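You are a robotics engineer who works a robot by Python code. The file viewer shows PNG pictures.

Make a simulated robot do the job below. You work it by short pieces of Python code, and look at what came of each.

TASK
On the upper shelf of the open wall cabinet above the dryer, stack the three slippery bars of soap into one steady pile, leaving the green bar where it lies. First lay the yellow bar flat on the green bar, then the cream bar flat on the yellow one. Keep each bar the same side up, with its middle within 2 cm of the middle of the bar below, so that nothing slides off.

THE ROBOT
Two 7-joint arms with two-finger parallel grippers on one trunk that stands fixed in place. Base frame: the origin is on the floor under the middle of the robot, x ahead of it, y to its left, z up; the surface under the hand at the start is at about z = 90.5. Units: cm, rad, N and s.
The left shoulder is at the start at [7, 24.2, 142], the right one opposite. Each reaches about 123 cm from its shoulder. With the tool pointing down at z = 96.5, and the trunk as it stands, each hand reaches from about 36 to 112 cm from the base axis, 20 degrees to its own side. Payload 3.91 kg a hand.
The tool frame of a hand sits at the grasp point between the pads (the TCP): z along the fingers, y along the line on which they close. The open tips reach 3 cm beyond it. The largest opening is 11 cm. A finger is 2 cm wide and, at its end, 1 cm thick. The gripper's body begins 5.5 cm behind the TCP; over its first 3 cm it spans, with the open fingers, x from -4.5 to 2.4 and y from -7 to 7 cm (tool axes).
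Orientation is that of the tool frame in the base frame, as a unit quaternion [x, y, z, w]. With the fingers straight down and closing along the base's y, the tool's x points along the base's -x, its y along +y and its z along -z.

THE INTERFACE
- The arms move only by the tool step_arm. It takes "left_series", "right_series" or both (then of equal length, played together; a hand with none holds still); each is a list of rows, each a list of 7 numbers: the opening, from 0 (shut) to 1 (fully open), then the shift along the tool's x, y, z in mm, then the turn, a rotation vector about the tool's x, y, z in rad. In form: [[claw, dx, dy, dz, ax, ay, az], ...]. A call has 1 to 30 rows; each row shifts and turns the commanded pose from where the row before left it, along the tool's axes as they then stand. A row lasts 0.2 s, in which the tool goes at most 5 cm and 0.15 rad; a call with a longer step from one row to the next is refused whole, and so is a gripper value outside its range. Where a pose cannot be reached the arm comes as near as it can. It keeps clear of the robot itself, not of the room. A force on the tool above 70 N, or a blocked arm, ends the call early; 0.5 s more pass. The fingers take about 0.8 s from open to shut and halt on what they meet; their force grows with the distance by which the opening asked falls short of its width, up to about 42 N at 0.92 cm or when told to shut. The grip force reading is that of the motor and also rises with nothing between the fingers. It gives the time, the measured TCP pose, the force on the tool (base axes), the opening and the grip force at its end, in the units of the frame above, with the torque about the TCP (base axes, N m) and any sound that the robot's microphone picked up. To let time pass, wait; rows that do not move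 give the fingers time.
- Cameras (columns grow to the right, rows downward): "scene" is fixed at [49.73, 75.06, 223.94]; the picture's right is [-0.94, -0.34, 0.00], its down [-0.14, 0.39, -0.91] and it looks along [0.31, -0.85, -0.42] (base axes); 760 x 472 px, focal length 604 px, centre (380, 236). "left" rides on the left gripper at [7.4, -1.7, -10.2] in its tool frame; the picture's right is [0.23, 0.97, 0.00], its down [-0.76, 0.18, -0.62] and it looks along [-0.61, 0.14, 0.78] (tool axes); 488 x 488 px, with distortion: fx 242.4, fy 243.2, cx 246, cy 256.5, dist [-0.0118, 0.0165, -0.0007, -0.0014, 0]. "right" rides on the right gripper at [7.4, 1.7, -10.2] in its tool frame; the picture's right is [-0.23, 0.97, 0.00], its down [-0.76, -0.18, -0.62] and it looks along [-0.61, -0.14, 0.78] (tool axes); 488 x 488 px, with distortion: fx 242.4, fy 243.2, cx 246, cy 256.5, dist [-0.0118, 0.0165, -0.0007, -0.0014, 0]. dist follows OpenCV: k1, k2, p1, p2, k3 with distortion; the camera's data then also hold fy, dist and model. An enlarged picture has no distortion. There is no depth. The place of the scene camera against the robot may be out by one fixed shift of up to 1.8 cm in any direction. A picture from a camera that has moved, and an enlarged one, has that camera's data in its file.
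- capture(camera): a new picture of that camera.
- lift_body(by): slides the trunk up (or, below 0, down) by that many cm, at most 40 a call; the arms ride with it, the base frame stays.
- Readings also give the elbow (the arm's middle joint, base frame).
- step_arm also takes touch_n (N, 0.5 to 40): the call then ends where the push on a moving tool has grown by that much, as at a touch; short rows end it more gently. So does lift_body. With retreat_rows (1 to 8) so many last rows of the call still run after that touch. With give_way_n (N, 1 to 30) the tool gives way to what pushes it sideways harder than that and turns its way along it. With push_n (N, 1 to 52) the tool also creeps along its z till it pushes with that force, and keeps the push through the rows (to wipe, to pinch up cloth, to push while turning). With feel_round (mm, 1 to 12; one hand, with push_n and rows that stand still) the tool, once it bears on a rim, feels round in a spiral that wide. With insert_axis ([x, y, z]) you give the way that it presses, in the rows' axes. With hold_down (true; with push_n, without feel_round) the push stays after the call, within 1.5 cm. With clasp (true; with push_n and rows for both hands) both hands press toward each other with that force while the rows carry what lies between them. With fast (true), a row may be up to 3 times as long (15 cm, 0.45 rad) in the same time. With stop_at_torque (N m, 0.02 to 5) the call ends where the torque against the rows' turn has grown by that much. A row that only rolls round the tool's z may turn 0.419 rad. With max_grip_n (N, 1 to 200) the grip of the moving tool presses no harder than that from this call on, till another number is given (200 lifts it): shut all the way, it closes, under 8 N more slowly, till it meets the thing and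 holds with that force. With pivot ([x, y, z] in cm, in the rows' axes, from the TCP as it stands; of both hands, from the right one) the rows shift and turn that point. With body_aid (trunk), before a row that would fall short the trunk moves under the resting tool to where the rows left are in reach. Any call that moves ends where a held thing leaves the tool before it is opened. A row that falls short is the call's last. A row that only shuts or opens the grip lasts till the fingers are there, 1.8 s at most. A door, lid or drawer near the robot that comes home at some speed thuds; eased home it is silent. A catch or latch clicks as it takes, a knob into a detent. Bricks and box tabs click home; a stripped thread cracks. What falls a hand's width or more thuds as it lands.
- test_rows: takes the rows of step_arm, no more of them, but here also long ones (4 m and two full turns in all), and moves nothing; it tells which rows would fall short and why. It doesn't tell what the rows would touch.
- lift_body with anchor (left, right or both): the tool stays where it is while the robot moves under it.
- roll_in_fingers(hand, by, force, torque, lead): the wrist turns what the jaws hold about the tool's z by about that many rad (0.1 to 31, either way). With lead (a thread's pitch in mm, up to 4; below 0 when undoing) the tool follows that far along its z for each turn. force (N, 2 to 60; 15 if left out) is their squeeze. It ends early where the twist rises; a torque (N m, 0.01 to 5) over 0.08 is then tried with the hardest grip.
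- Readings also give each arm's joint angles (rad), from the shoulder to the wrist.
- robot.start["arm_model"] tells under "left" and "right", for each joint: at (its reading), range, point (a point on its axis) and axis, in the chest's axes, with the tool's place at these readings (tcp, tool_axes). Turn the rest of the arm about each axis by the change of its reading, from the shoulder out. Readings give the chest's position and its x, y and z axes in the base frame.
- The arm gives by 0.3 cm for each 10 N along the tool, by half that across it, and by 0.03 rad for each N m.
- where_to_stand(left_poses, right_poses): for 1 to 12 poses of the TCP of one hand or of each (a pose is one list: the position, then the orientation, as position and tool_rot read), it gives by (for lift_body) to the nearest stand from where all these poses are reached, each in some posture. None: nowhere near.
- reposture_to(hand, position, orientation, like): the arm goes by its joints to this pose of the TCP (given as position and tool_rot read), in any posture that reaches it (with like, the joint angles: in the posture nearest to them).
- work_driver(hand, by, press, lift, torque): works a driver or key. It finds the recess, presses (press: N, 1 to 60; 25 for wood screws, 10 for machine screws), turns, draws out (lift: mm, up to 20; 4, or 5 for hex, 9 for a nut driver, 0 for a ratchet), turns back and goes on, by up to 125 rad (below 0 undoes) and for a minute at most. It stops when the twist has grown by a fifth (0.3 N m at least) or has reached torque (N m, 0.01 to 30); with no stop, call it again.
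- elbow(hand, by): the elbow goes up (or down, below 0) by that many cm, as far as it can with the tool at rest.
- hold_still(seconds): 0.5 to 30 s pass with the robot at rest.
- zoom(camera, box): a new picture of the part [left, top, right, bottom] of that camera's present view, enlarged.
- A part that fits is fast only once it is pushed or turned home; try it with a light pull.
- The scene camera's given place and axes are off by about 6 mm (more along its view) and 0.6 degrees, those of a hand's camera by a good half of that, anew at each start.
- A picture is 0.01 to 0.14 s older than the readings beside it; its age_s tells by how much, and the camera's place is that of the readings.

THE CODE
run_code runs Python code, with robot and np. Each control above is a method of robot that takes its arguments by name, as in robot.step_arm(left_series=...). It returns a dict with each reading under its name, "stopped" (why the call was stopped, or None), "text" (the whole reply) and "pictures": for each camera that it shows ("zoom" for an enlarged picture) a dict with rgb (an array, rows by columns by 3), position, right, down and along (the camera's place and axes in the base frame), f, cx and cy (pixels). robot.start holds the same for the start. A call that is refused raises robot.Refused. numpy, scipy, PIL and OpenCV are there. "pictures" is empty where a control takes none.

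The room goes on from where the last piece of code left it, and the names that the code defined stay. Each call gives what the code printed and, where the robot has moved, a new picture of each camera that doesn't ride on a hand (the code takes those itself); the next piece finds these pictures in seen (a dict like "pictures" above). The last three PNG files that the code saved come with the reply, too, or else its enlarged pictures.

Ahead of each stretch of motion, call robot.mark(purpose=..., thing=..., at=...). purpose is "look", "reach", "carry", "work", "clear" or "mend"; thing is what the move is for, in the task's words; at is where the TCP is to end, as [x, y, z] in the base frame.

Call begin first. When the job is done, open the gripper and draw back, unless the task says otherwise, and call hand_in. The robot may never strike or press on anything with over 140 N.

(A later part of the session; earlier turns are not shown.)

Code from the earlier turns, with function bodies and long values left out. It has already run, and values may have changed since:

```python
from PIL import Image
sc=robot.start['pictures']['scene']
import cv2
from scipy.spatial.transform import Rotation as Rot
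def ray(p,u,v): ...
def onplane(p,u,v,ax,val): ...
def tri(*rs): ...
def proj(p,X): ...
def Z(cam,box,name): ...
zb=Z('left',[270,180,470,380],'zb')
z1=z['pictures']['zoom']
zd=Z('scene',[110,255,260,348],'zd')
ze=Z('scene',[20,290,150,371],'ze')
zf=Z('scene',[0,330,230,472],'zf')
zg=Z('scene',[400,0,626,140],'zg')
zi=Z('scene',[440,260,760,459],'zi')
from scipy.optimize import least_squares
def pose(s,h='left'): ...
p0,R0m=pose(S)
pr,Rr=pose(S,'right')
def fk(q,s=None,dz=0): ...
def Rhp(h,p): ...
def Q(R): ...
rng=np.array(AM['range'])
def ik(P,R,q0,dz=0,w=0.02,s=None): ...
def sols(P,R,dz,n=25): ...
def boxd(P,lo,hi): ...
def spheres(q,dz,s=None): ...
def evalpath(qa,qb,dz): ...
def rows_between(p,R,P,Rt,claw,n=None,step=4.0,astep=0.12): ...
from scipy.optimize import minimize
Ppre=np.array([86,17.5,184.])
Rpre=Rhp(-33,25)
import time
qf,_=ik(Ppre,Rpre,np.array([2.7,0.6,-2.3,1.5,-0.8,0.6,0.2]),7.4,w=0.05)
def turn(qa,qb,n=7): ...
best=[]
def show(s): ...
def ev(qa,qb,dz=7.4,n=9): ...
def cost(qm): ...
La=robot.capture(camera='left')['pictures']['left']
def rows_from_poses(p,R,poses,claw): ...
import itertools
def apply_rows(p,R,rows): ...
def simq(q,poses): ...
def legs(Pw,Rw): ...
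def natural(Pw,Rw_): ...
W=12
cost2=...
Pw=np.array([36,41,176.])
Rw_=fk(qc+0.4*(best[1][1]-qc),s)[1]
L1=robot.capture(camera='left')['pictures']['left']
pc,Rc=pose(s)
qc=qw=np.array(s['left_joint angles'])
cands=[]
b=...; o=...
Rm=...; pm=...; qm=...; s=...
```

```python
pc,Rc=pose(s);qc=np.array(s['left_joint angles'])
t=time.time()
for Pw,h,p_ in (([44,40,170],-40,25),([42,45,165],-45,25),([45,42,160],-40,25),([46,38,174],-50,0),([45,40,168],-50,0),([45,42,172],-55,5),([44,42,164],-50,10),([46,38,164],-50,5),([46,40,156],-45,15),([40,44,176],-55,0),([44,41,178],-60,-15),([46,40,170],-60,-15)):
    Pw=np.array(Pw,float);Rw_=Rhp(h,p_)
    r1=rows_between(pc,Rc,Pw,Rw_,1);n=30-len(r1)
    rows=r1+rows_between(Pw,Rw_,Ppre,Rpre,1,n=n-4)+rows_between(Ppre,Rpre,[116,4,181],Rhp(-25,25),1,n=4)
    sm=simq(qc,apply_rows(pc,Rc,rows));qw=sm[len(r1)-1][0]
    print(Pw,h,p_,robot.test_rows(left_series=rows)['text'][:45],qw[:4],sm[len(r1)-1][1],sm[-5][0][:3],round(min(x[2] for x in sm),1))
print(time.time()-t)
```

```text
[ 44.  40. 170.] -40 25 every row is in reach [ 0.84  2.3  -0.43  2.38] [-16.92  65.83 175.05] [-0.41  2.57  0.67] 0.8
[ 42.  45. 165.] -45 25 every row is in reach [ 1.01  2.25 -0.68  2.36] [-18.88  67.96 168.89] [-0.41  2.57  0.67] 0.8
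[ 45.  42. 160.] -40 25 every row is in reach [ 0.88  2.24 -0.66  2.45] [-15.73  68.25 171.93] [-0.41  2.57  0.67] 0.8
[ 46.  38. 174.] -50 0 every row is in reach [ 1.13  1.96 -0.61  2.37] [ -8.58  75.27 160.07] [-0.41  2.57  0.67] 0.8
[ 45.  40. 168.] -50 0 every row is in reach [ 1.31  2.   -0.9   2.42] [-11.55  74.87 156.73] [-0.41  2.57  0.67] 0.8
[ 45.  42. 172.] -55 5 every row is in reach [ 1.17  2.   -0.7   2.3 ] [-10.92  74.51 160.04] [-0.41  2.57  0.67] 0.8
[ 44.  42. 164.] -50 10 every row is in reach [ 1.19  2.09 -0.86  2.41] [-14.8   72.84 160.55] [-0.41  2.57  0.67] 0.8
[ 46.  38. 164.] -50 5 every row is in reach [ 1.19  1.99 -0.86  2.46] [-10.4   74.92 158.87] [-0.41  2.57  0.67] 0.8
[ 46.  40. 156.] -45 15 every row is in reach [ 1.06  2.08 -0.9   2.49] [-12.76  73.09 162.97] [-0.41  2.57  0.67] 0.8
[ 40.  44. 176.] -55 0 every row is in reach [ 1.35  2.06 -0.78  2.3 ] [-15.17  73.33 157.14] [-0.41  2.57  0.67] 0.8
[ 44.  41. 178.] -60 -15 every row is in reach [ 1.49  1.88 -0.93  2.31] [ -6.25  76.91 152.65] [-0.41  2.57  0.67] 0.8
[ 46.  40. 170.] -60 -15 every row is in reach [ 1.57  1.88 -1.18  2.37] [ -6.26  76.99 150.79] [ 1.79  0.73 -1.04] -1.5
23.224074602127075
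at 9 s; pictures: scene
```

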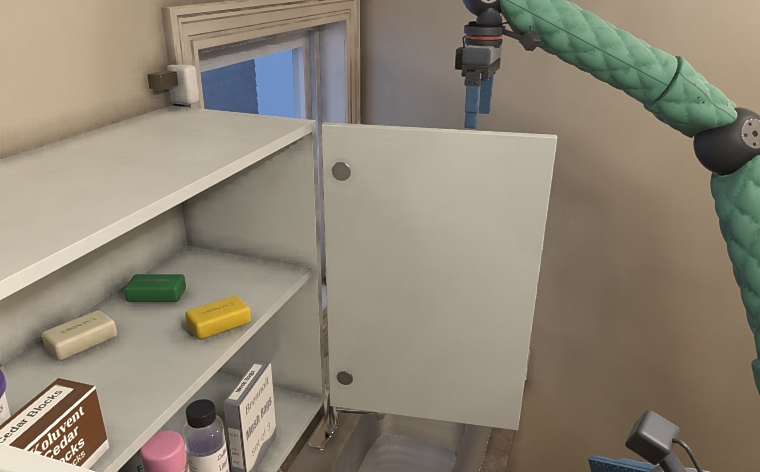

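```python
for Pw,h,p_ in (([55,31,182],-35,28),([50,34,176],-38,25),([50,34,170],-38,20),([50,34,178],-45,10),([48,36,176],-45,10),([52,33,174],-45,5),([55,32,172],-45,5),([48,36,174],-48,3),([50,35,180],-50,0)):
    Pw=np.array(Pw,float);Rw_=Rhp(h,p_)
    r1=rows_between(pc,Rc,Pw,Rw_,1);n=30-len(r1)
    rows=r1+rows_between(Pw,Rw_,Ppre,Rpre,1,n=12)+rows_between(Ppre,Rpre,[116,4,181],Rhp(-25,25),1,n=8)
    print(Pw,h,p_,robot.test_rows(left_series=rows)['text'][:65])
```

```text
[ 55.  31. 182.] -35 28 left hand would fall short: row 18, 19, 20, 21, 22 (row 18: joint
[ 50.  34. 176.] -38 25 left hand would fall short: row 18, 19, 20, 21, 22 (row 18: joint
[ 50.  34. 170.] -38 20 left hand would fall short: row 20, 21, 22, 23, 24 (row 20: joint
[ 50.  34. 178.] -45 10 left hand would fall short: row 20, 21, 22, 23, 24 (row 20: joint
[ 48.  36. 176.] -45 10 every row is in reach
[ 52.  33. 174.] -45 5 left hand would fall short: row 20, 21, 22, 23, 24 (row 20: joint
[ 55.  32. 172.] -45 5 left hand would fall short: row 20, 21, 22, 23, 24 (row 20: joint
[ 48.  36. 174.] -48 3 every row is in reach
[ 50.  35. 180.] -50 0 left hand would fall short: row 21, 22, 23, 24, 25 (row 21: joint
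at 9 s; pictures: scene
```

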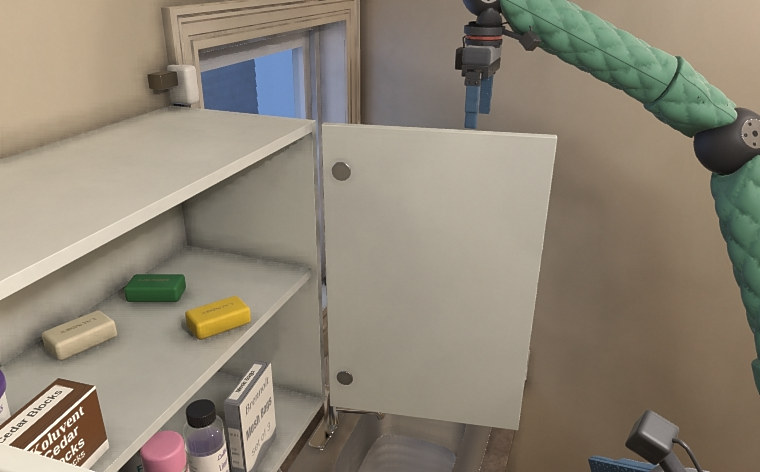

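```python
Pw=np.array([46,39,172.]);Rw_=Rhp(-50,2)
robot.mark(purpose='mend',thing='arm posture for reaching the yellow bar of soap',at=Pw.tolist())
s=robot.step_arm(left_series=rows_between(pc,Rc,Pw,Rw_,1,n=6));show(s)
pc,Rc=pose(s);qc=np.array(s['left_joint angles'])
rows=rows_between(pc,Rc,Ppre,Rpre,1,n=16)+rows_between(Ppre,Rpre,[116,4,181],Rhp(-25,25),1,n=10)
print(robot.test_rows(left_series=rows)['text'])
for q,e,c in simq(qc,apply_rows(pc,Rc,rows))[:16]: print(q,e,round(c,1))
```

```text
t 10.9 stop None p [ 45.96  39.35 171.93] head -50.0 pitch 2.4 roll 0.0 F [0.2, -0.5, 0.2] T [0.03, -0.03, 0.0] w 10.99 0.1 q [1.173, 1.995, -0.674, 2.382, -0.126, 0.443, -0.909] elb [-10.42, 74.47, 160.08] chest [0.65, 0.45, 149.25]
every row is in reach
[ 0.97  1.96 -0.49  2.35 -0.18  0.39 -0.84] [ -6.91  75.38 162.6 ] 9.5
[ 0.77  1.97 -0.31  2.32 -0.21  0.35 -0.8 ] [ -4.38  75.08 165.75] 9.0
[ 0.58  1.99 -0.14  2.29 -0.2   0.31 -0.78] [ -2.01  74.32 169.16] 8.9
[ 0.43  2.03 -0.01  2.26 -0.19  0.28 -0.77] [  0.28  73.18 172.55] 9.3
[ 0.3   2.08  0.1   2.22 -0.17  0.25 -0.76] [  2.54  71.76 175.77] 9.4
[ 0.19  2.13  0.19  2.19 -0.15  0.23 -0.75] [  4.78  70.1  178.78] 9.1
[ 0.11  2.19  0.25  2.14 -0.13  0.22 -0.74] [  6.97  68.21 181.56] 9.4
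[ 0.03  2.25  0.3   2.1  -0.11  0.21 -0.72] [  9.12  66.13 184.11] 9.8
[-0.02  2.31  0.34  2.05 -0.09  0.21 -0.71] [ 11.22  63.88 186.44] 10.0
[-0.08  2.37  0.37  1.99 -0.07  0.21 -0.69] [ 13.27  61.47 188.55] 10.6
[-0.12  2.43  0.39  1.94 -0.06  0.22 -0.67] [ 15.28  58.92 190.43] 11.1
[-0.16  2.49  0.41  1.88 -0.04  0.23 -0.65] [ 17.25  56.25 192.08] 11.7
[-0.2   2.55  0.42  1.82 -0.03  0.25 -0.63] [ 19.2   53.48 193.49] 12.9
[-0.26  2.57  0.49  1.75 -0.27  0.28 -0.38] [ 22.    52.79 193.06] 12.6
[-0.34  2.57  0.58  1.68 -0.52  0.33 -0.15] [ 25.13  52.54 192.02] 12.6
[-0.42  2.57  0.68  1.61 -0.71  0.41  0.01] [ 28.45  52.27 190.61] 11.7
at 11 s; pictures: scene
```

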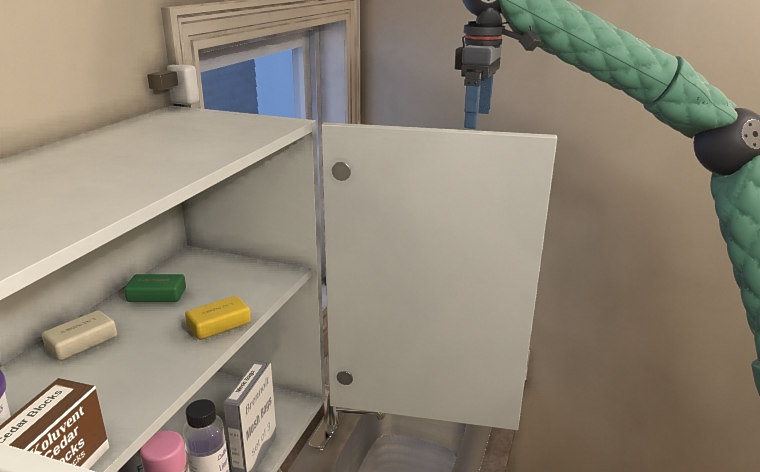

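```python
def swivel(q,zt):
    P,R,pts=fk(q,s);z0=pts[3][2]
    for zz in np.linspace(z0,zt,8)[1:]:
        def f(x):
            p,r,pp=fk(x,s);return np.r_[p-P,30*Rot.from_matrix(r@R.T).as_rotvec(),pp[3][2]-zz,0.02*(x-q)]
        q=least_squares(f,np.clip(q,rng[:,0]+1e-3,rng[:,1]-1e-3),bounds=(rng[:,0],rng[:,1])).x
    return q
for zt in (150,145,140,136):
    q=swivel(qc,zt);sm=simq(q,apply_rows(pc,Rc,rows))
    print(zt,q,fk(q,s)[2][3])
    for i in (3,7,11,15,19,25): print('    ',sm[i][0],sm[i][1],round(sm[i][2],1))
```

```text
150 [ 1.66  1.85 -1.02  2.38 -0.62  0.53 -0.44] [ -4.88  77.59 150.  ]
     [ 1.59  1.5  -0.91  2.26 -1.23  0.66  0.14] [ 13.47  78.42 151.58] 9.3
     [ 1.7   1.21 -0.98  2.1  -1.52  0.87  0.35] [ 28.35  74.21 153.95] 6.6
     [ 1.79  0.97 -1.06  1.88 -1.65  1.01  0.41] [ 38.95  67.46 158.03] 2.3
     [ 1.86  0.75 -1.14  1.61 -1.71  1.11  0.38] [ 46.6   58.94 162.81] 0.6
     [ 1.85  0.55 -1.2   1.31 -1.79  1.04  0.32] [ 52.54  49.85 163.99] 0.1
     [ 1.88  0.09 -1.2   0.51 -1.76  0.9  -0.01] [ 57.97  26.4  167.22] 22.6
145 [ 2.12  1.8  -1.41  2.38 -0.81  0.62 -0.25] [ -0.96  78.15 145.  ]
     [ 2.08  1.51 -1.41  2.26 -1.2   0.63  0.12] [ 12.39  78.47 152.91] 9.3
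     [ 2.1   1.26 -1.45  2.1  -1.42  0.71  0.33] [ 23.87  75.08 159.65] 7.5
     [ 2.12  1.02 -1.51  1.88 -1.51  0.81  0.41] [ 33.3   68.99 165.82] 4.1
     [ 2.14  0.79 -1.55  1.61 -1.52  0.9   0.4 ] [ 41.07  60.6  171.1 ] 2.5
     [ 2.07  0.58 -1.58  1.31 -1.56  0.84  0.35] [ 48.26  51.28 171.97] 2.1
     [ 1.96  0.11 -1.51  0.51 -1.46  0.82 -0.01] [ 56.91  27.04 169.92] 22.0
140 [ 2.69  1.81 -1.9   2.38 -0.97  0.73 -0.11] [  3.76  77.99 140.  ]
     [ 2.62  1.51 -1.97  2.26 -1.17  0.6   0.09] [ 11.39  78.46 154.19] 9.3
     [ 2.58  1.24 -2.01  2.1  -1.3   0.55  0.27] [ 19.28  74.67 166.11] 8.0
     [ 2.53  0.98 -2.03  1.88 -1.31  0.57  0.35] [ 26.98  67.78 175.25] 6.4
     [ 2.46  0.74 -2.02  1.61 -1.24  0.65  0.33] [ 34.63  58.78 180.93] 6.7
     [ 2.32  0.53 -2.01  1.31 -1.22  0.61  0.29] [ 43.23  49.33 180.99] 7.4
     [ 2.04  0.1  -1.86  0.51 -1.09  0.73 -0.05] [ 55.58  26.67 172.93] 22.3
136 [ 2.97  1.86 -2.12  2.39 -1.04  0.8  -0.05] [  6.58  77.32 136.37]
     [ 2.88  1.5  -2.24  2.26 -1.15  0.58  0.08] [ 10.77  78.43 155.  ] 9.3
     [ 2.79  1.19 -2.27  2.1  -1.19  0.46  0.21] [ 16.85  73.81 169.85] 8.3
     [ 2.69  0.92 -2.25  1.88 -1.16  0.46  0.27] [ 24.12  65.99 179.8 ] 7.8
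     [ 2.58  0.69 -2.21  1.61 -1.08  0.54  0.25] [ 32.05  56.77 184.95] 8.4
     [ 2.41  0.49 -2.17  1.31 -1.05  0.53  0.21] [ 41.32  47.49 184.33] 9.6
     [ 2.07  0.09 -2.01  0.51 -0.93  0.7  -0.08] [ 55.02  26.18 174.08] 22.8
at 11 s; pictures: none, as the robot has not moved
```

```python
s=robot.elbow(hand='left',by=-21);show(s)
pc,Rc=pose(s);qc=np.array(s['left_joint angles'])
Pv=np.array([65,26,179.]);Rv=Rhp(-38,15)
ra=rows_between(pc,Rc,Pv,Rv,1,n=8);rb=rows_between(Pv,Rv,Ppre,Rpre,1,n=8)
sm=simq(qc,apply_rows(pc,Rc,ra+rb));print(sm[7],sm[-1],min(x[2] for x in sm))
if s['stopped'] is None and sm[-1][0][1]<1.2 and min(x[2] for x in sm)>5:
    robot.mark(purpose='reach',thing='yellow bar of soap',at=Ppre.tolist())
    s=robot.step_arm(left_series=ra);show(s)
    pc,Rc=pose(s);qc=np.array(s['left_joint angles'])
    rb=rows_between(pc,Rc,Ppre,Rpre,1,n=8);sm=simq(qc,apply_rows(pc,Rc,rb));print(sm[-1],min(x[2] for x in sm))
    if s['stopped'] is None and sm[-1][0][1]<1.2 and min(x[2] for x in sm)>5:
        s=robot.step_arm(left_series=rb);show(s)
L1=robot.capture(camera='left')['pictures']['left'];Image.fromarray(L1['rgb']).resize((976,976),Image.LANCZOS).save('L1.png')
```

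```text
t 15.9 stop None p [ 46.02  39.22 171.91] head -50.2 pitch 2.3 roll 0.0 F [0.6, -0.9, -0.9] T [0.02, 0.03, 0.03] w 10.99 0.1 q [2.831, 1.827, -2.012, 2.384, -1.002, 0.759, -0.077] elb [5.21, 77.24, 138.89] chest [0.83, 0.35, 149.28]
(array([ 2.72,  1.17, -2.13,  2.13, -1.42,  0.55,  0.46]), array([ 18.58,  73.26, 170.13]), np.float64(11.357824040248957)) (array([ 2.49,  0.73, -2.06,  1.61, -1.21,  0.63,  0.32]), array([ 34.13,  58.48, 181.76]), np.float64(7.012600012926239)) 6.8432384666841735
t 18.0 stop None p [ 65.22  25.97 179.09] head -37.8 pitch 15.2 roll 0.2 F [-0.4, 0.0, 0.7] T [-0.02, -0.01, -0.02] w 10.99 0.0 q [2.557, 1.218, -1.911, 2.145, -1.47, 0.649, 0.496] elb [20.02, 73.56, 167.4] chest [1.19, 0.15, 149.37]
(array([ 2.39,  0.78, -1.91,  1.62, -1.33,  0.71,  0.36]), array([ 36.3 ,  59.75, 178.58]), np.float64(5.66110853694755)) 5.448132197593516
t 20.0 stop None p [ 85.68  17.21 184.26] head -33.3 pitch 24.8 roll 0.1 F [-0.3, 0.1, -0.6] T [-0.01, 0.01, -0.01] w 10.99 0.1 q [2.414, 0.785, -1.911, 1.644, -1.328, 0.709, 0.377] elb [34.83, 59.9, 178.86] chest [1.39, 0.09, 149.34]
at 20 s; pictures: scene, L1.png
```

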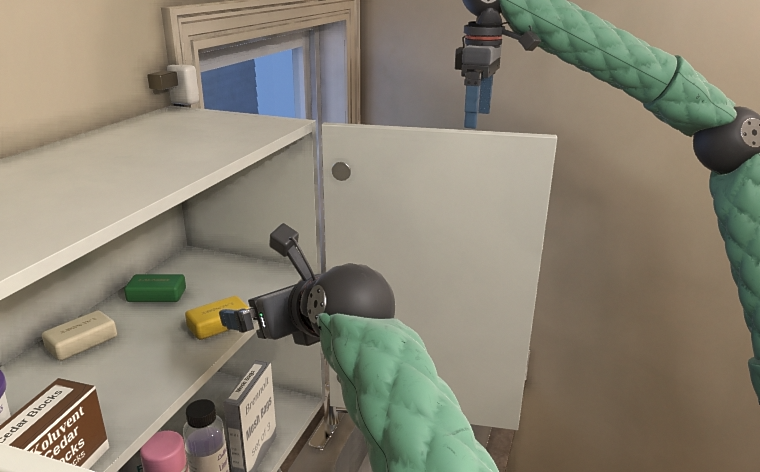

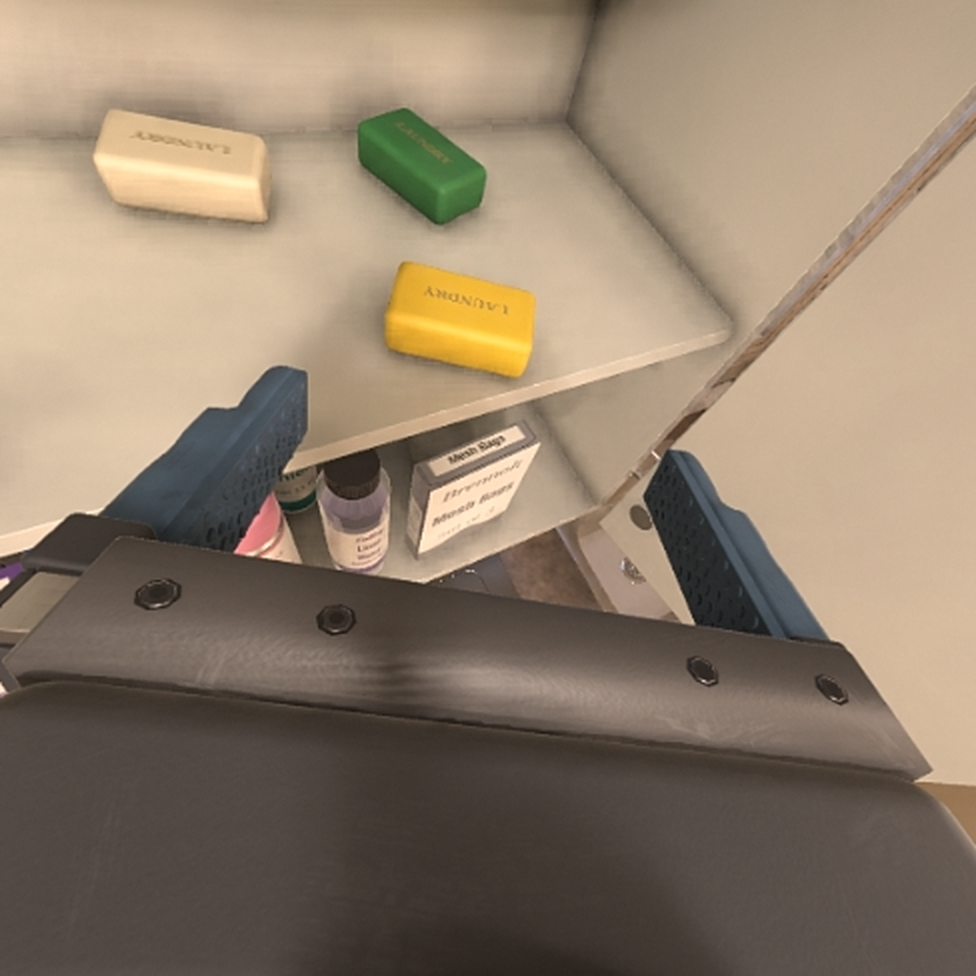

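```python
s1=s
hy=Z('left',[180,110,280,210],'hy');hg=Z('left',[165,38,255,128],'hg');hc=Z('left',[36,28,146,138],'hc')
hfl=Z('left',[100,165,190,255],'hfl');hfr=Z('left',[300,205,390,295],'hfr')
zs1=Z('scene',[200,215,420,352],'zs1')
Image.fromarray(np.hstack([hy['rgb'],hg['rgb'],hc['rgb']])).save('a.png')
Image.fromarray(np.hstack([hfl['rgb'],hfr['rgb']])).save('b.png')
pc,Rc=pose(s)
for t in [(1,-5.5,3),(-1,-5.5,3),(1,-6.5,3)]: print(t,proj(hfl,pc+Rc@np.array(t)),proj(zs1,pc+Rc@np.array(t)))
for t in [(1,5.5,3),(-1,5.5,3),(1,6.5,3)]: print(t,proj(hfr,pc+Rc@np.array(t)),proj(zs1,pc+Rc@np.array(t)))
print('ball',proj(zs1,pc-19*Rc[:,2]))
print('shelf back corner',tri(ray(z1,424,65),ray(L1,567/2,121/2)))
print('shelf front corner',tri(ray(z1,738,122),ray(L1,731/2,329/2)))
```

```text
(1, -5.5, 3) [[304.68 105.49]] [[ 70.85 317.82]]
(-1, -5.5, 3) [[304.43 273.03]] [[ 85.56 369.74]]
(1, -6.5, 3) [[204.28  84.05]] [[ 44.96 326.42]]
(1, 5.5, 3) [[200.61 100.  ]] [[333.13 230.74]]
(-1, 5.5, 3) [[127.83 235.31]] [[346.33 279.06]]
(1, 6.5, 3) [[279.57 116.87]] [[355.1  223.45]]
ball [[496.52 306.  ]]
shelf back corner (array([121.35, -11.87, 173.27]), [0.1, 0.1])
shelf front corner (array([ 98.15, -17.68, 169.29]), [0.57, 0.57])
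at 20 s; pictures: zs1.png, a.png, b.png
```

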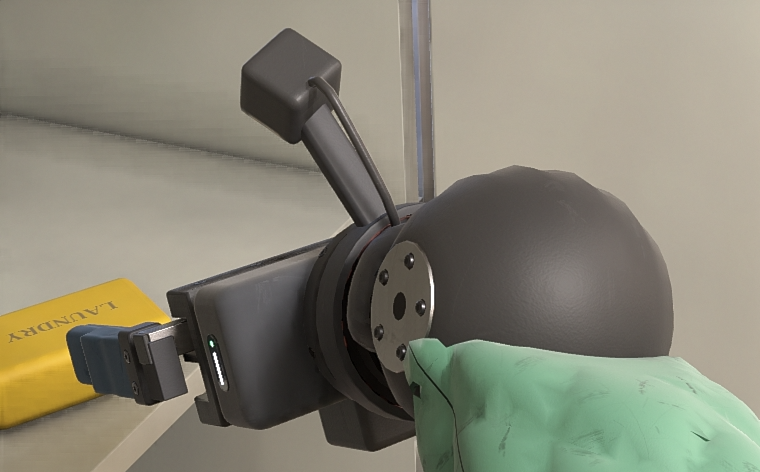

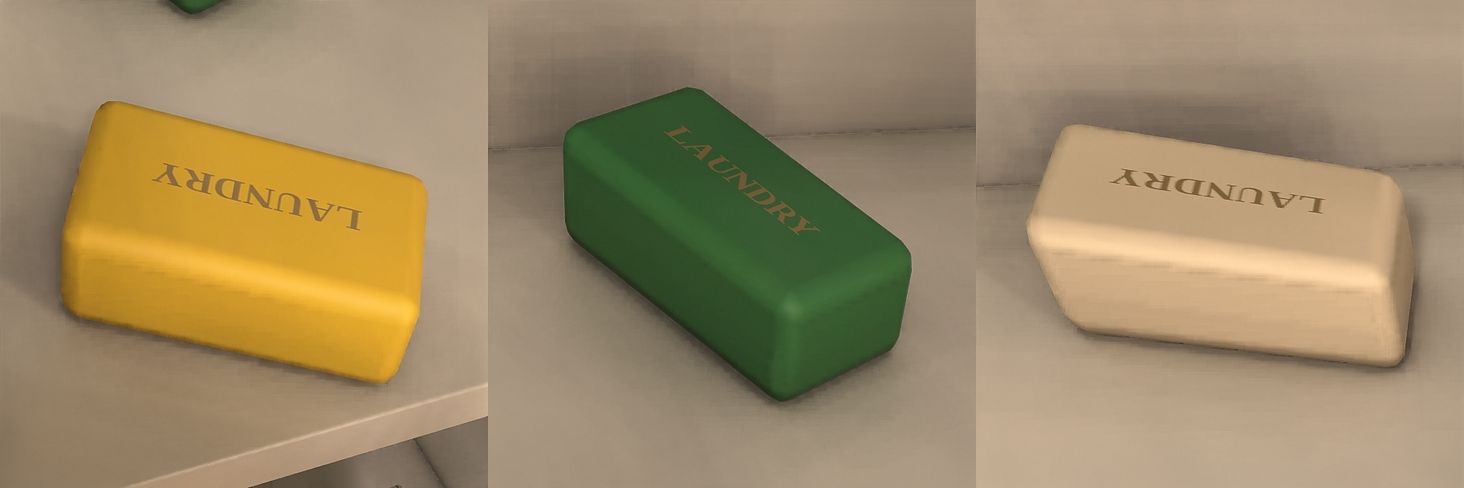

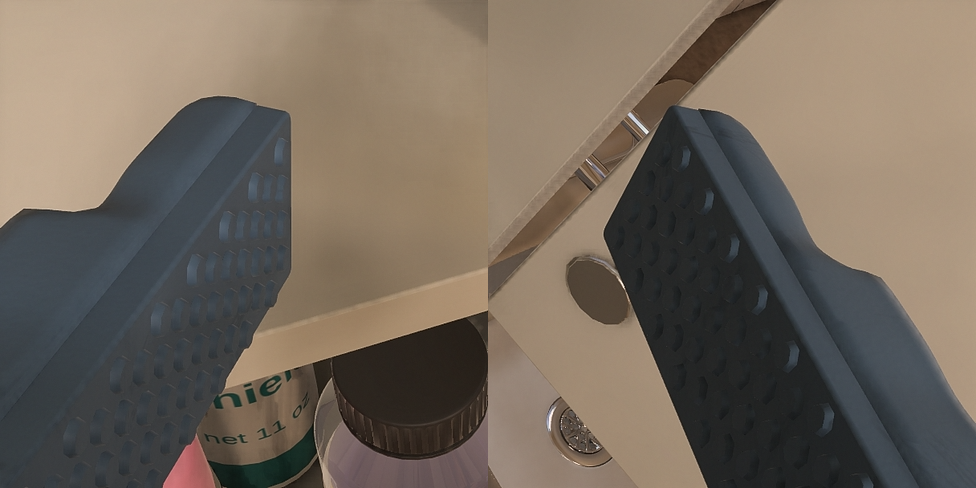

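```python
def seg(p,col):
    hsv=cv2.cvtColor(cv2.GaussianBlur(p['rgb'],(3,3),0),cv2.COLOR_RGB2HSV).astype(int)
    if col=='y': m=(hsv[...,0]>12)&(hsv[...,0]<32)&(hsv[...,1]>150)
    else: m=(hsv[...,0]>38)&(hsv[...,0]<85)&(hsv[...,1]>75)
    m=cv2.morphologyEx(m.astype(np.uint8),cv2.MORPH_OPEN,np.ones((5,5),np.uint8))
    cs,_=cv2.findContours(m,cv2.RETR_EXTERNAL,cv2.CHAIN_APPROX_NONE)
    return cv2.convexHull(max(cs,key=cv2.contourArea))[:,0].astype(float)
cre_h=np.array([(1062,130),(1070,125),(1082,124),(1385,169),(1397,177),(1402,190),(1413,240),(1413,255),(1405,350),(1400,363),(1388,367),(1090,331),(1075,325),(1062,310),(1031,245),(1028,232),(1029,220)],float)-[976,0]
cre_s=np.array([(129,262),(133,250),(143,240),(450,121),(460,120),(470,123),(548,179),(555,190),(566,258),(564,270),(555,277),(248,409),(236,411),(222,406),(150,338),(145,326)],float)
obs=[('y',hy,seg(hy,'y'),Rc),('g',hg,seg(hg,'g'),Rc),('c',hc,cre_h,Rc),('y',zd,seg(zd,'y'),None),('g',zd,seg(zd,'g'),None),('c',ze,cre_s,None)]
ptobs=[(hfl,Rc,pc+Rc@np.array(t),uv,3) for t,uv in (((1,-5.5,3),(291,108)),((-1,-5.5,3),(291,275)))]+[(hfr,Rc,pc+Rc@np.array(t),uv,3) for t,uv in (((1,5.5,3),(185,102)),((-1,5.5,3),(114,235)))]
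ptobs+=[(zs1,None,pc-19*Rc[:,2],(526,313),7),(zs1,None,pc+Rc@np.array([1,-6.5,3]),(65,331),8),(zi,None,p0+R0m@np.array([-1,6.5,3]),(600,357),8),(zi,None,p0+R0m@np.array([1,6.5,3]),(666,370),8),(zi,None,p0+R0m@np.array([-1,-5.5,3]),(576,178),8),(zg,None,pr-19*Rr[:,2],(284,117),7)]
def corr(p,Rt,cal):
    p=dict(p)
    if Rt is None: dt,dr=cal[0:3],cal[3:6]
    else: dt,dr=Rt@cal[6:9],Rt@cal[9:12]
    M=Rot.from_rotvec(np.radians(dr)).as_matrix()
    p['position']=p['position']+dt
    for k in ('right','down','along'): p[k]=M@p[k]
    return p
ang=np.linspace(0,2*np.pi,72,endpoint=False);DIRS=np.stack([np.cos(ang),np.sin(ang)],1)
def silres(p,hull,c,yaw,dim,r,mask=None):
    h=((hull-[p['cx'],p['cy']])@DIRS.T).max(0)/p['f']
    n=DIRS[:,:1]*p['right']+DIRS[:,1:]*p['down']-h[:,None]*p['along'];n/=np.linalg.norm(n,axis=1)[:,None]
    B=Rot.from_euler('z',yaw,degrees=True).as_matrix() if np.ndim(yaw)==0 else yaw
    e=n@(c-p['position'])+np.abs(n@B)@(np.array(dim)/2-r)+r
    return e if mask is None else e[mask]
sig=np.array([1,1,1,.4,.4,.4,.22,.22,.22,.25,.25,.25])
def unpack(x):
    cal=x[:12];zs=x[12];r=x[13];B={}
    for i,k in enumerate('ygc'):
        v=x[14+6*i:20+6*i];B[k]=(np.array([v[0],v[1],zs+v[5]/2]),v[2],v[3:6])
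    return cal,zs,r,B
def resid(x):
    cal,zs,r,B=unpack(x);e=[cal/sig]
    for k,p,h,Rt in obs: e.append(silres(corr(p,Rt,cal),h,*B[k],r)/0.12)
    for p,Rt,X,uv,sg in ptobs: e.append((proj(corr(p,Rt,cal),X)[0]-uv)/sg)
    return np.concatenate(e)
x0=np.r_[np.zeros(12),172.5,0.5,100,9,57,9,5,3,115,5,20,9,5,3,117,20,69,9,5,3]
o=least_squares(resid,x0);X=o.x;sd=np.sqrt(np.diag(np.linalg.inv(o.jac.T@o.jac)))
cal,zs,rr,B=unpack(X);print(cal,zs,rr,o.cost);print(B);print(sd)
for k,p,h,Rt in obs: print(k,np.std(silres(corr(p,Rt,cal),h,*B[k],rr)))
Lc=corr(L1,Rc,cal);scc=corr(sc,None,cal)
print('shelf edge',onplane(Lc,310/2,452/2,2,zs),onplane(Lc,725/2,331/2,2,zs),onplane(scc,310,269,2,zs),onplane(scc,104,471,2,zs))
print('back',onplane(Lc,567/2,121/2,2,zs),onplane(Lc,0,137/2,2,zs))
print('cedar',onplane(corr(zf,None,cal),360,392,2,zs))
print('top under',onplane(scc,312,132,0,95.3),onplane(scc,0,299,0,95.3))
```

```text
[ 0.94  0.09  0.23 -0.09  0.4   0.1   0.04  0.13 -0.04 -0.05  0.12 -0.05] 171.9911136817333 0.5287752860238545 6.779212128267471
{'y': (array([101.56,   8.39, 173.42]), np.float64(56.81560722035137), array([8.69, 5.13, 2.86])), 'g': (array([116.55,   4.41, 173.44]), np.float64(20.930031832834338), array([8.69, 5.08, 2.89])), 'c': (array([117.79,  19.72, 173.43]), np.float64(68.85427405763073), array([8.71, 5.31, 2.88]))}
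[0.27 0.25 0.25 0.14 0.15 0.17 0.05 0.06 0.05 0.18 0.19 0.13 0.16 0.08
 0.12 0.1  0.47 0.07 0.14 0.1  0.18 0.14 0.58 0.08 0.11 0.08 0.16 0.1
 0.51 0.07 0.13 0.09]
y 0.008577437264401098
g 0.00962833230500178
c 0.02593987292792956
y 0.009625990205031491
g 0.011732440031989252
c 0.02738529049846404
shelf edge [ 96.38  19.74 171.99] [ 96.49 -12.43 171.99] [ 96.6  -13.54 171.99] [ 96.63  38.29 171.99]
back [123.74 -14.12 171.99] [123.82  29.11 171.99]
cedar [ 98.68  35.28 171.99]
top under [ 95.3  -14.06 197.82] [ 95.3   45.02 198.18]
at 20 s; pictures: none, as the robot has not moved
```

```python
def grasp_pose(c,yaw,zs,pitch=25,clear=0.35,past=1.6):
    R=Rhp(yaw-90,pitch);pr_=np.radians(pitch);h=np.radians(yaw-90)
    P=np.r_[c[:2]-(3-past)*np.cos(pr_)*np.array([np.cos(h),np.sin(h)]),zs+clear+np.cos(pr_)+3*np.sin(pr_)]
    return P,R
def ease(p,R,P,Rt,n):
    rv=Rot.from_matrix(R.T@Rt).as_rotvec();u=(1-np.cos(np.pi*np.arange(1,n+1)/n))/2
    return [(p+a*(np.array(P)-p),R@Rot.from_rotvec(a*rv).as_matrix()) for a in u]
Pg,Rg=grasp_pose(B['y'][0],B['y'][1],zs);print(Pg)
P1=Pg-5.5*Rg[:,2]+[0,0,0.5]
rows=rows_from_poses(pc,Rc,ease(pc,Rc,P1,Rg,8),1)
sm=simq(np.array(s['left_joint angles']),apply_rows(pc,Rc,rows));print(sm[-1],min(x[2] for x in sm))
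robot.mark(purpose='reach',thing='yellow bar of soap',at=Pg.tolist())
s=robot.step_arm(left_series=rows);show(s)
pc,Rc=pose(s)
L2=robot.capture(camera='left')['pictures']['left'];Image.fromarray(L2['rgb']).resize((976,976),Image.LANCZOS).save('L2.png')
def corners(c,yaw,dim):
    Bm=Rot.from_euler('z',yaw,degrees=True).as_matrix() if np.ndim(yaw)==0 else yaw
    return np.array([c+Bm@(np.array(dim)/2*np.array(sg)) for sg in itertools.product((-1,1),repeat=3)])
def zoom_on(Lp,pts,pad=12):
    uv=proj(Lp,pts);m=(uv.min(0)+uv.max(0))/2;h=max(41,(uv.max(0)-uv.min(0)).max()/2+pad);m=np.clip(m,h,488-h)
    return robot.zoom(camera='left',box=[int(m[0]-h),int(m[1]-h),int(m[0]-h)+int(2*h),int(m[1]-h)+int(2*h)])['pictures']['zoom']
hy2=zoom_on(L2,corners(*B['y']));hg2=zoom_on(L2,corners(*B['g']));hc2=zoom_on(L2,corners(*B['c']));Rc2=Rc
Image.fromarray(np.hstack([hy2['rgb'],hg2['rgb'],hc2['rgb']])).save('a.png')
obs+=[('y',hy2,seg(hy2,'y'),Rc),('g',hg2,seg(hg2,'g'),Rc)]
o=least_squares(resid,X);X=o.x;cal,zs,rr,B=unpack(X);print(cal,zs,rr,o.cost);print(B)
for k,p,h,Rt in obs: print(k,np.std(silres(corr(p,Rt,cal),h,*B[k],rr)))
```

```text
[100.5    9.08 174.52]
(array([ 2.25,  0.62, -1.93,  1.46, -1.35,  0.59,  0.34]), array([ 44.17,  53.07, 177.19]), np.float64(4.368709680155245)) 4.368709680155245
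t 22.8 stop None p [ 96.57  12.1  177.24] head -33.2 pitch 24.8 roll 0.1 F [-0.3, 0.4, -0.6] T [-0.01, 0.01, 0.0] w 10.99 0.1 q [2.26, 0.637, -1.927, 1.471, -1.363, 0.59, 0.347] elb [42.96, 53.43, 177.6] chest [1.45, -0.04, 149.33]
[ 0.95  0.21  0.36 -0.07  0.47  0.11  0.05  0.13 -0.03 -0.04  0.06 -0.07] 171.85595770785397 0.5367256349993164 8.833870736168626
{'y': (array([101.67,   8.32, 173.29]), np.float64(56.94210417519779), array([8.73, 5.16, 2.87])), 'g': (array([116.68,   4.36, 173.3 ]), np.float64(21.05503656384871), array([8.72, 5.11, 2.89])), 'c': (array([117.92,  19.73, 173.31]), np.float64(68.87543959143544), array([8.74, 5.31, 2.91]))}
y 0.010856321439094244
g 0.008566985156911528
c 0.026598572774352028
y 0.010857971052557664
g 0.013231449055753393
c 0.027509455247470338
y 0.013254498919496307
g 0.01532980860208489
at 23 s; pictures: scene, L2.png, a.png
```

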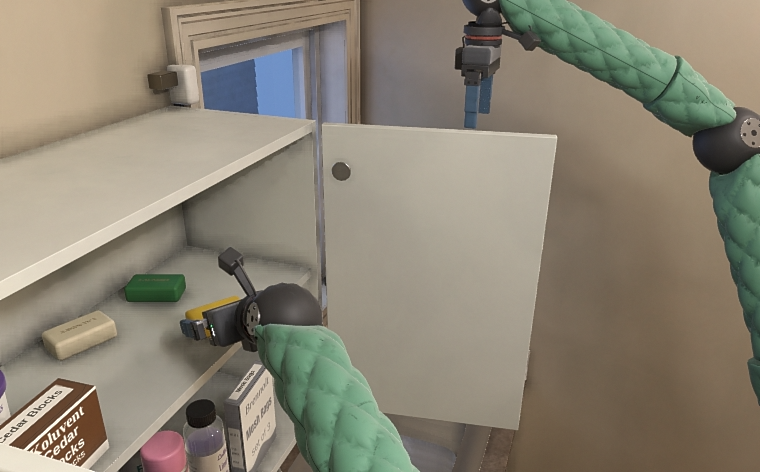

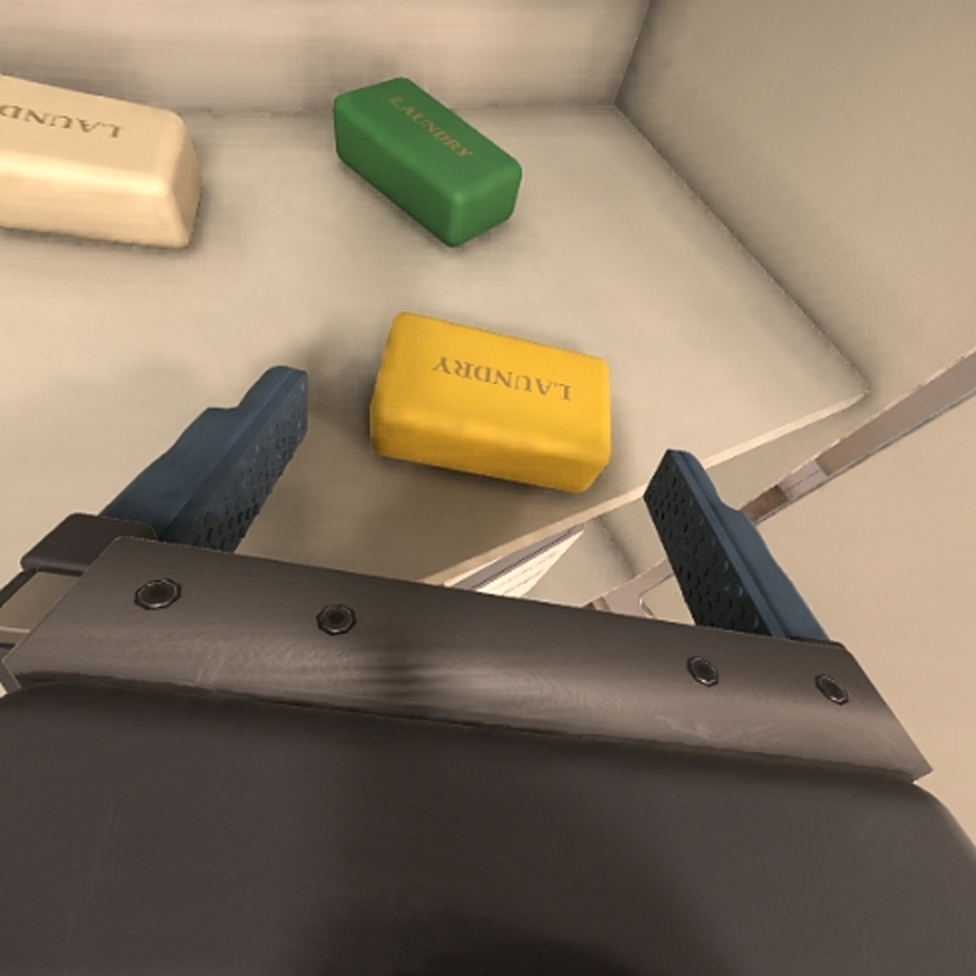

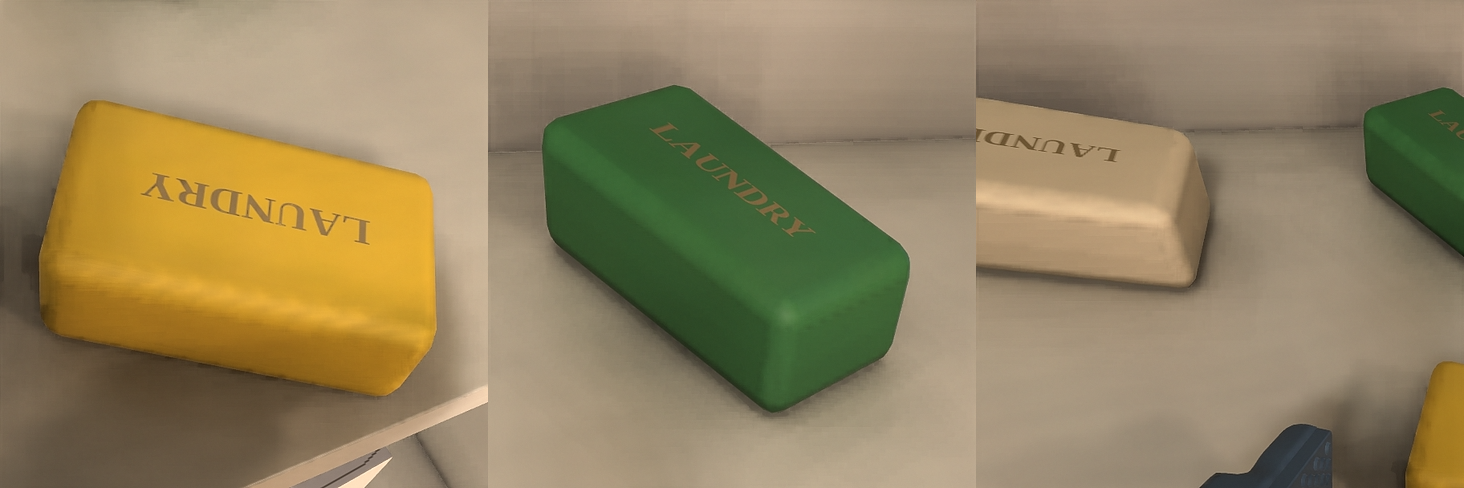

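```python
Pg,Rg=grasp_pose(B['y'][0],B['y'][1],zs,clear=0.4);print(Pg)
Pcg,Rcg=grasp_pose(B['c'][0],B['c'][1],zs,clear=0.4)
way=[(Pg,Rg),(Pg+[0,0,4.5],Rg),(np.array([115.6,5,179]),Rg),(np.array([108,10,181]),Rg),(Pcg-6*Rcg[:,2],Rcg),(Pcg,Rcg),(Pcg+[0,0,7],Rcg),(np.array([115.6,5,181.3]),Rhp(-30,25))]
ps=[];a=(pc,Rc)
for w_ in way: ps+=ease(*a,*w_,3);a=w_
for (q,e,c),(P,_) in zip(simq(np.array(s['left_joint angles']),ps),ps): print(P,q[3].round(2),e,round(c,1))
print(robot.test_rows(left_series=rows_from_poses(pc,Rc,ps,1))['text'])
robot.mark(purpose='reach',thing='yellow bar of soap',at=Pg.tolist())
s=robot.step_arm(left_series=rows_from_poses(pc,Rc,ease(pc,Rc,Pg,Rg,6),1),touch_n=4);show(s)
pc,Rc=pose(s)
if s['stopped'] is None and np.linalg.norm(pc-Pg)<0.45:
    s=robot.step_arm(left_series=[[0,0,0,0,0,0,0]],max_grip_n=18);show(s)
pc,Rc=pose(s)
L3=robot.capture(camera='left')['pictures']['left'];Image.fromarray(L3['rgb']).resize((976,976),Image.LANCZOS).save('L3.png')
```

```text
[100.61   9.01 174.43]
[ 97.58  11.33 176.54] 1.43 [ 45.11  52.31 176.66] 4.3
[ 99.6    9.78 175.13] 1.39 [ 46.75  50.5  176.15] 3.8
[100.61   9.01 174.43] 1.37 [ 47.57  49.56 175.85] 3.6
[100.61   9.01 175.56] 1.35 [ 47.55  49.33 176.1 ] 3.8
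[100.61   9.01 177.81] 1.32 [ 47.52  48.82 176.62] 4.1
[100.61   9.01 178.93] 1.3 [ 47.51  48.54 176.88] 4.3
[104.36   8.01 178.95] 1.17 [ 50.03  45.43 175.66] 5.1
[111.85   6.   178.98] 0.85 [ 54.82  37.37 172.6 ] 11.7
[115.6   5.  179. ] 0.62 [ 56.92  31.28 170.84] 17.7
[113.7    6.25 179.5 ] 0.74 [ 55.81  34.88 171.85] 14.1
[109.9    8.75 180.5 ] 0.93 [ 53.31  40.58 173.56] 8.7
[108.  10. 181.] 1.0 [ 51.98  43.   174.27] 6.6
[108.92  13.04 179.99] 1.01 [ 51.57  44.21 174.05] 5.6
[110.75  19.11 177.97] 1.0 [ 50.91  46.2  173.52] 4.0
[111.66  22.14 176.97] 0.99 [ 50.67  46.98 173.2 ] 3.5
[112.93  21.65 176.33] 0.95 [ 51.64  45.76 172.57] 4.1
[115.47  20.67 175.06] 0.85 [ 53.56  43.04 171.17] 6.2
[116.73  20.18 174.43] 0.8 [ 54.51  41.52 170.4 ] 7.6
[116.73  20.18 176.18] 0.76 [ 54.59  40.68 170.9 ] 8.4
[116.73  20.18 179.68] 0.67 [ 54.79  38.64 171.9 ] 10.4
[116.73  20.18 181.43] 0.62 [ 54.92  37.38 172.39] 11.7
[116.45  16.39 181.4 ] 0.62 [ 55.29  35.87 172.45] 13.1
[115.88   8.8  181.33] 0.6 [ 56.12  32.06 172.34] 16.9
[115.6   5.  181.3] 0.58 [ 56.52  29.73 172.17] 19.3
every row is in reach
t 26.5 stop None p [100.65   9.1  174.29] head -32.9 pitch 25.0 roll -0.0 F [-0.9, 0.7, 0.4] T [0.01, 0.0, 0.02] w 10.99 0.0 q [2.213, 0.559, -1.948, 1.389, -1.365, 0.552, 0.346] elb [45.83, 49.91, 176.75] chest [1.5, -0.09, 149.29]
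t 28.9 stop None p [100.48   9.   174.31] head -32.9 pitch 25.2 roll -0.1 F [0.2, 0.4, 0.7] T [0.0, 0.02, 0.01] w 8.77 16.9 q [2.211, 0.557, -1.944, 1.388, -1.363, 0.555, 0.34] elb [46.05, 49.68, 176.76] chest [1.5, -0.07, 149.29]
at 29 s; pictures: scene, L3.png
```

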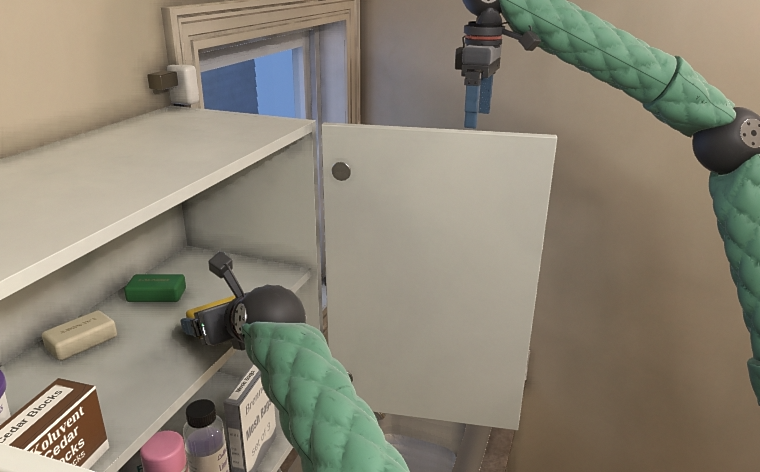

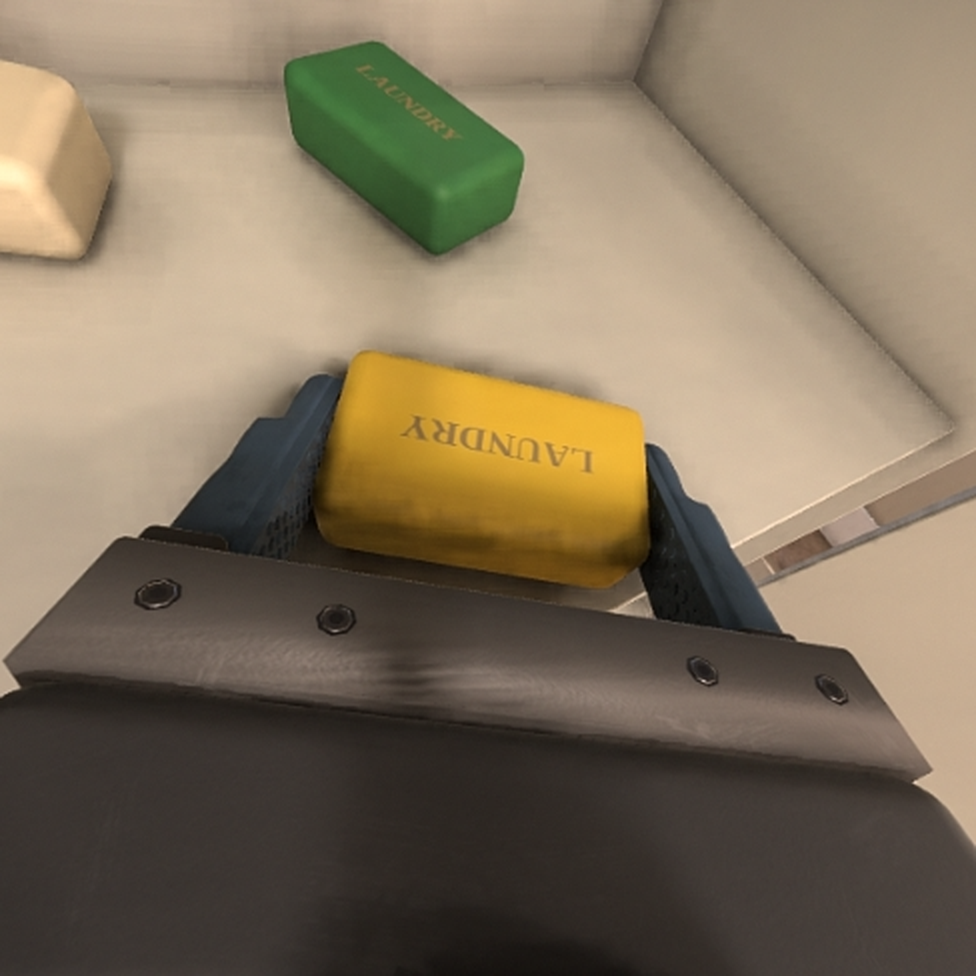

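```python
def fit_bar(p,Rt,hull,c0,yaw0,dim,mask=None,free=True):
    pcor=corr(p,Rt,cal)
    def Bm(v): return Rot.from_euler('ZYX',[v[3],v[4],v[5]],degrees=True).as_matrix()
    def f(v): return np.r_[silres(pcor,hull,v[:3],Bm(v),dim,rr,mask)/0.05,v[4]/(3 if free else .01),v[5]/(10 if free else .01)]
    o=least_squares(f,np.r_[c0,yaw0,0,0],loss='soft_l1');return o.x,np.std(o.fun[:-2])*0.05
hy3=zoom_on(L3,corners(*B['y']));hg3=zoom_on(L3,corners(*B['g']))
vy,e=fit_bar(hy3,Rc,seg(hy3,'y'),*B['y']);print('yellow',vy,e)
vg,e=fit_bar(hg3,Rc,seg(hg3,'g'),*B['g'],free=False);print('green',vg,e)
inh=Rc.T@(vy[:3]-pc);print(inh);Ppick,Rpick=pc.copy(),Rc.copy()
G=(vg[:3]+B['g'][0])/2
Rp=Rot.from_euler('z',-2,degrees=True).as_matrix()@Rpick
Pp=G+[0,0,2.88]-Rp@inh;Pp[2]=Ppick[2]+2.89;print(Pp)
def bez(ctrl,R0_,R1_,n):
    from math import comb
    ctrl=np.array(ctrl,float);k=len(ctrl)-1;rv=Rot.from_matrix(R0_.T@R1_).as_rotvec();out=[]
    for a in (1-np.cos(np.pi*np.arange(1,n+1)/n))/2:
        out.append((sum(comb(k,i)*a**i*(1-a)**(k-i)*ctrl[i] for i in range(k+1)),R0_@Rot.from_rotvec(a*rv).as_matrix()))
    return out
Pa=Pp+[0,0,1.1]
ps=bez([pc,pc+[0,0,5.5],pc+(Pa-pc)*[.4,.4,0]+[0,0,5.2],Pa],Rc,Rp,16)
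print(np.array([p for p,_ in ps]))
robot.mark(purpose='carry',thing='yellow bar of soap',at=Pp.tolist())
s=robot.step_arm(left_series=rows_from_poses(pc,Rc,ps,0));show(s)
pc,Rc=pose(s)
L4=robot.capture(camera='left')['pictures']['left'];Image.fromarray(L4['rgb']).resize((976,976),Image.LANCZOS).save('L4.png')
hy4=zoom_on(L4,corners(pc+Rc@inh,55,B['y'][2]))
vy,e=fit_bar(hy4,Rc,seg(hy4,'y'),pc+Rc@inh,55,B['y'][2]);print('yellow',vy,e,Rc.T@(vy[:3]-pc),'green',G)
zs2=Z('scene',[90,215,260,321],'zs2')
```

```text
yellow [101.61   8.16 173.42  57.45  -0.48   0.5 ] 0.01992127303458449
green [116.67   4.34 173.34  21.12   0.     0.  ] 0.009509267936301746
[-0.21  0.09  1.64]
[115.58   5.23 177.2 ]
[[100.48   9.   174.47]
 [100.51   8.99 174.91]
 [100.61   8.97 175.58]
 [100.86   8.91 176.37]
 [101.34   8.78 177.17]
 [102.12   8.59 177.89]
 [103.22   8.32 178.45]
 [104.63   7.96 178.82]
 [106.31   7.54 179.  ]
 [108.14   7.09 179.02]
 [110.02   6.62 178.92]
 [111.8    6.17 178.76]
 [113.36   5.78 178.58]
 [114.56   5.48 178.43]
 [115.32   5.29 178.33]
 [115.58   5.23 178.3 ]]
t 32.6 stop None p [115.63   5.05 178.3 ] head -34.9 pitch 25.3 roll -0.3 F [0.5, 0.5, -0.7] T [0.01, 0.0, -0.05] w 8.77 16.4 q [1.995, 0.232, -1.676, 0.675, -1.121, 0.761, -0.204] elb [55.85, 33.33, 170.99] chest [1.53, -0.05, 149.18]
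yellow [116.66   4.3  177.39  55.49  -0.47  -0.43] 0.05043812861556432 [-0.28  0.03  1.54] green [116.68   4.35 173.32]
at 33 s; pictures: scene, L4.png, zs2.png
```

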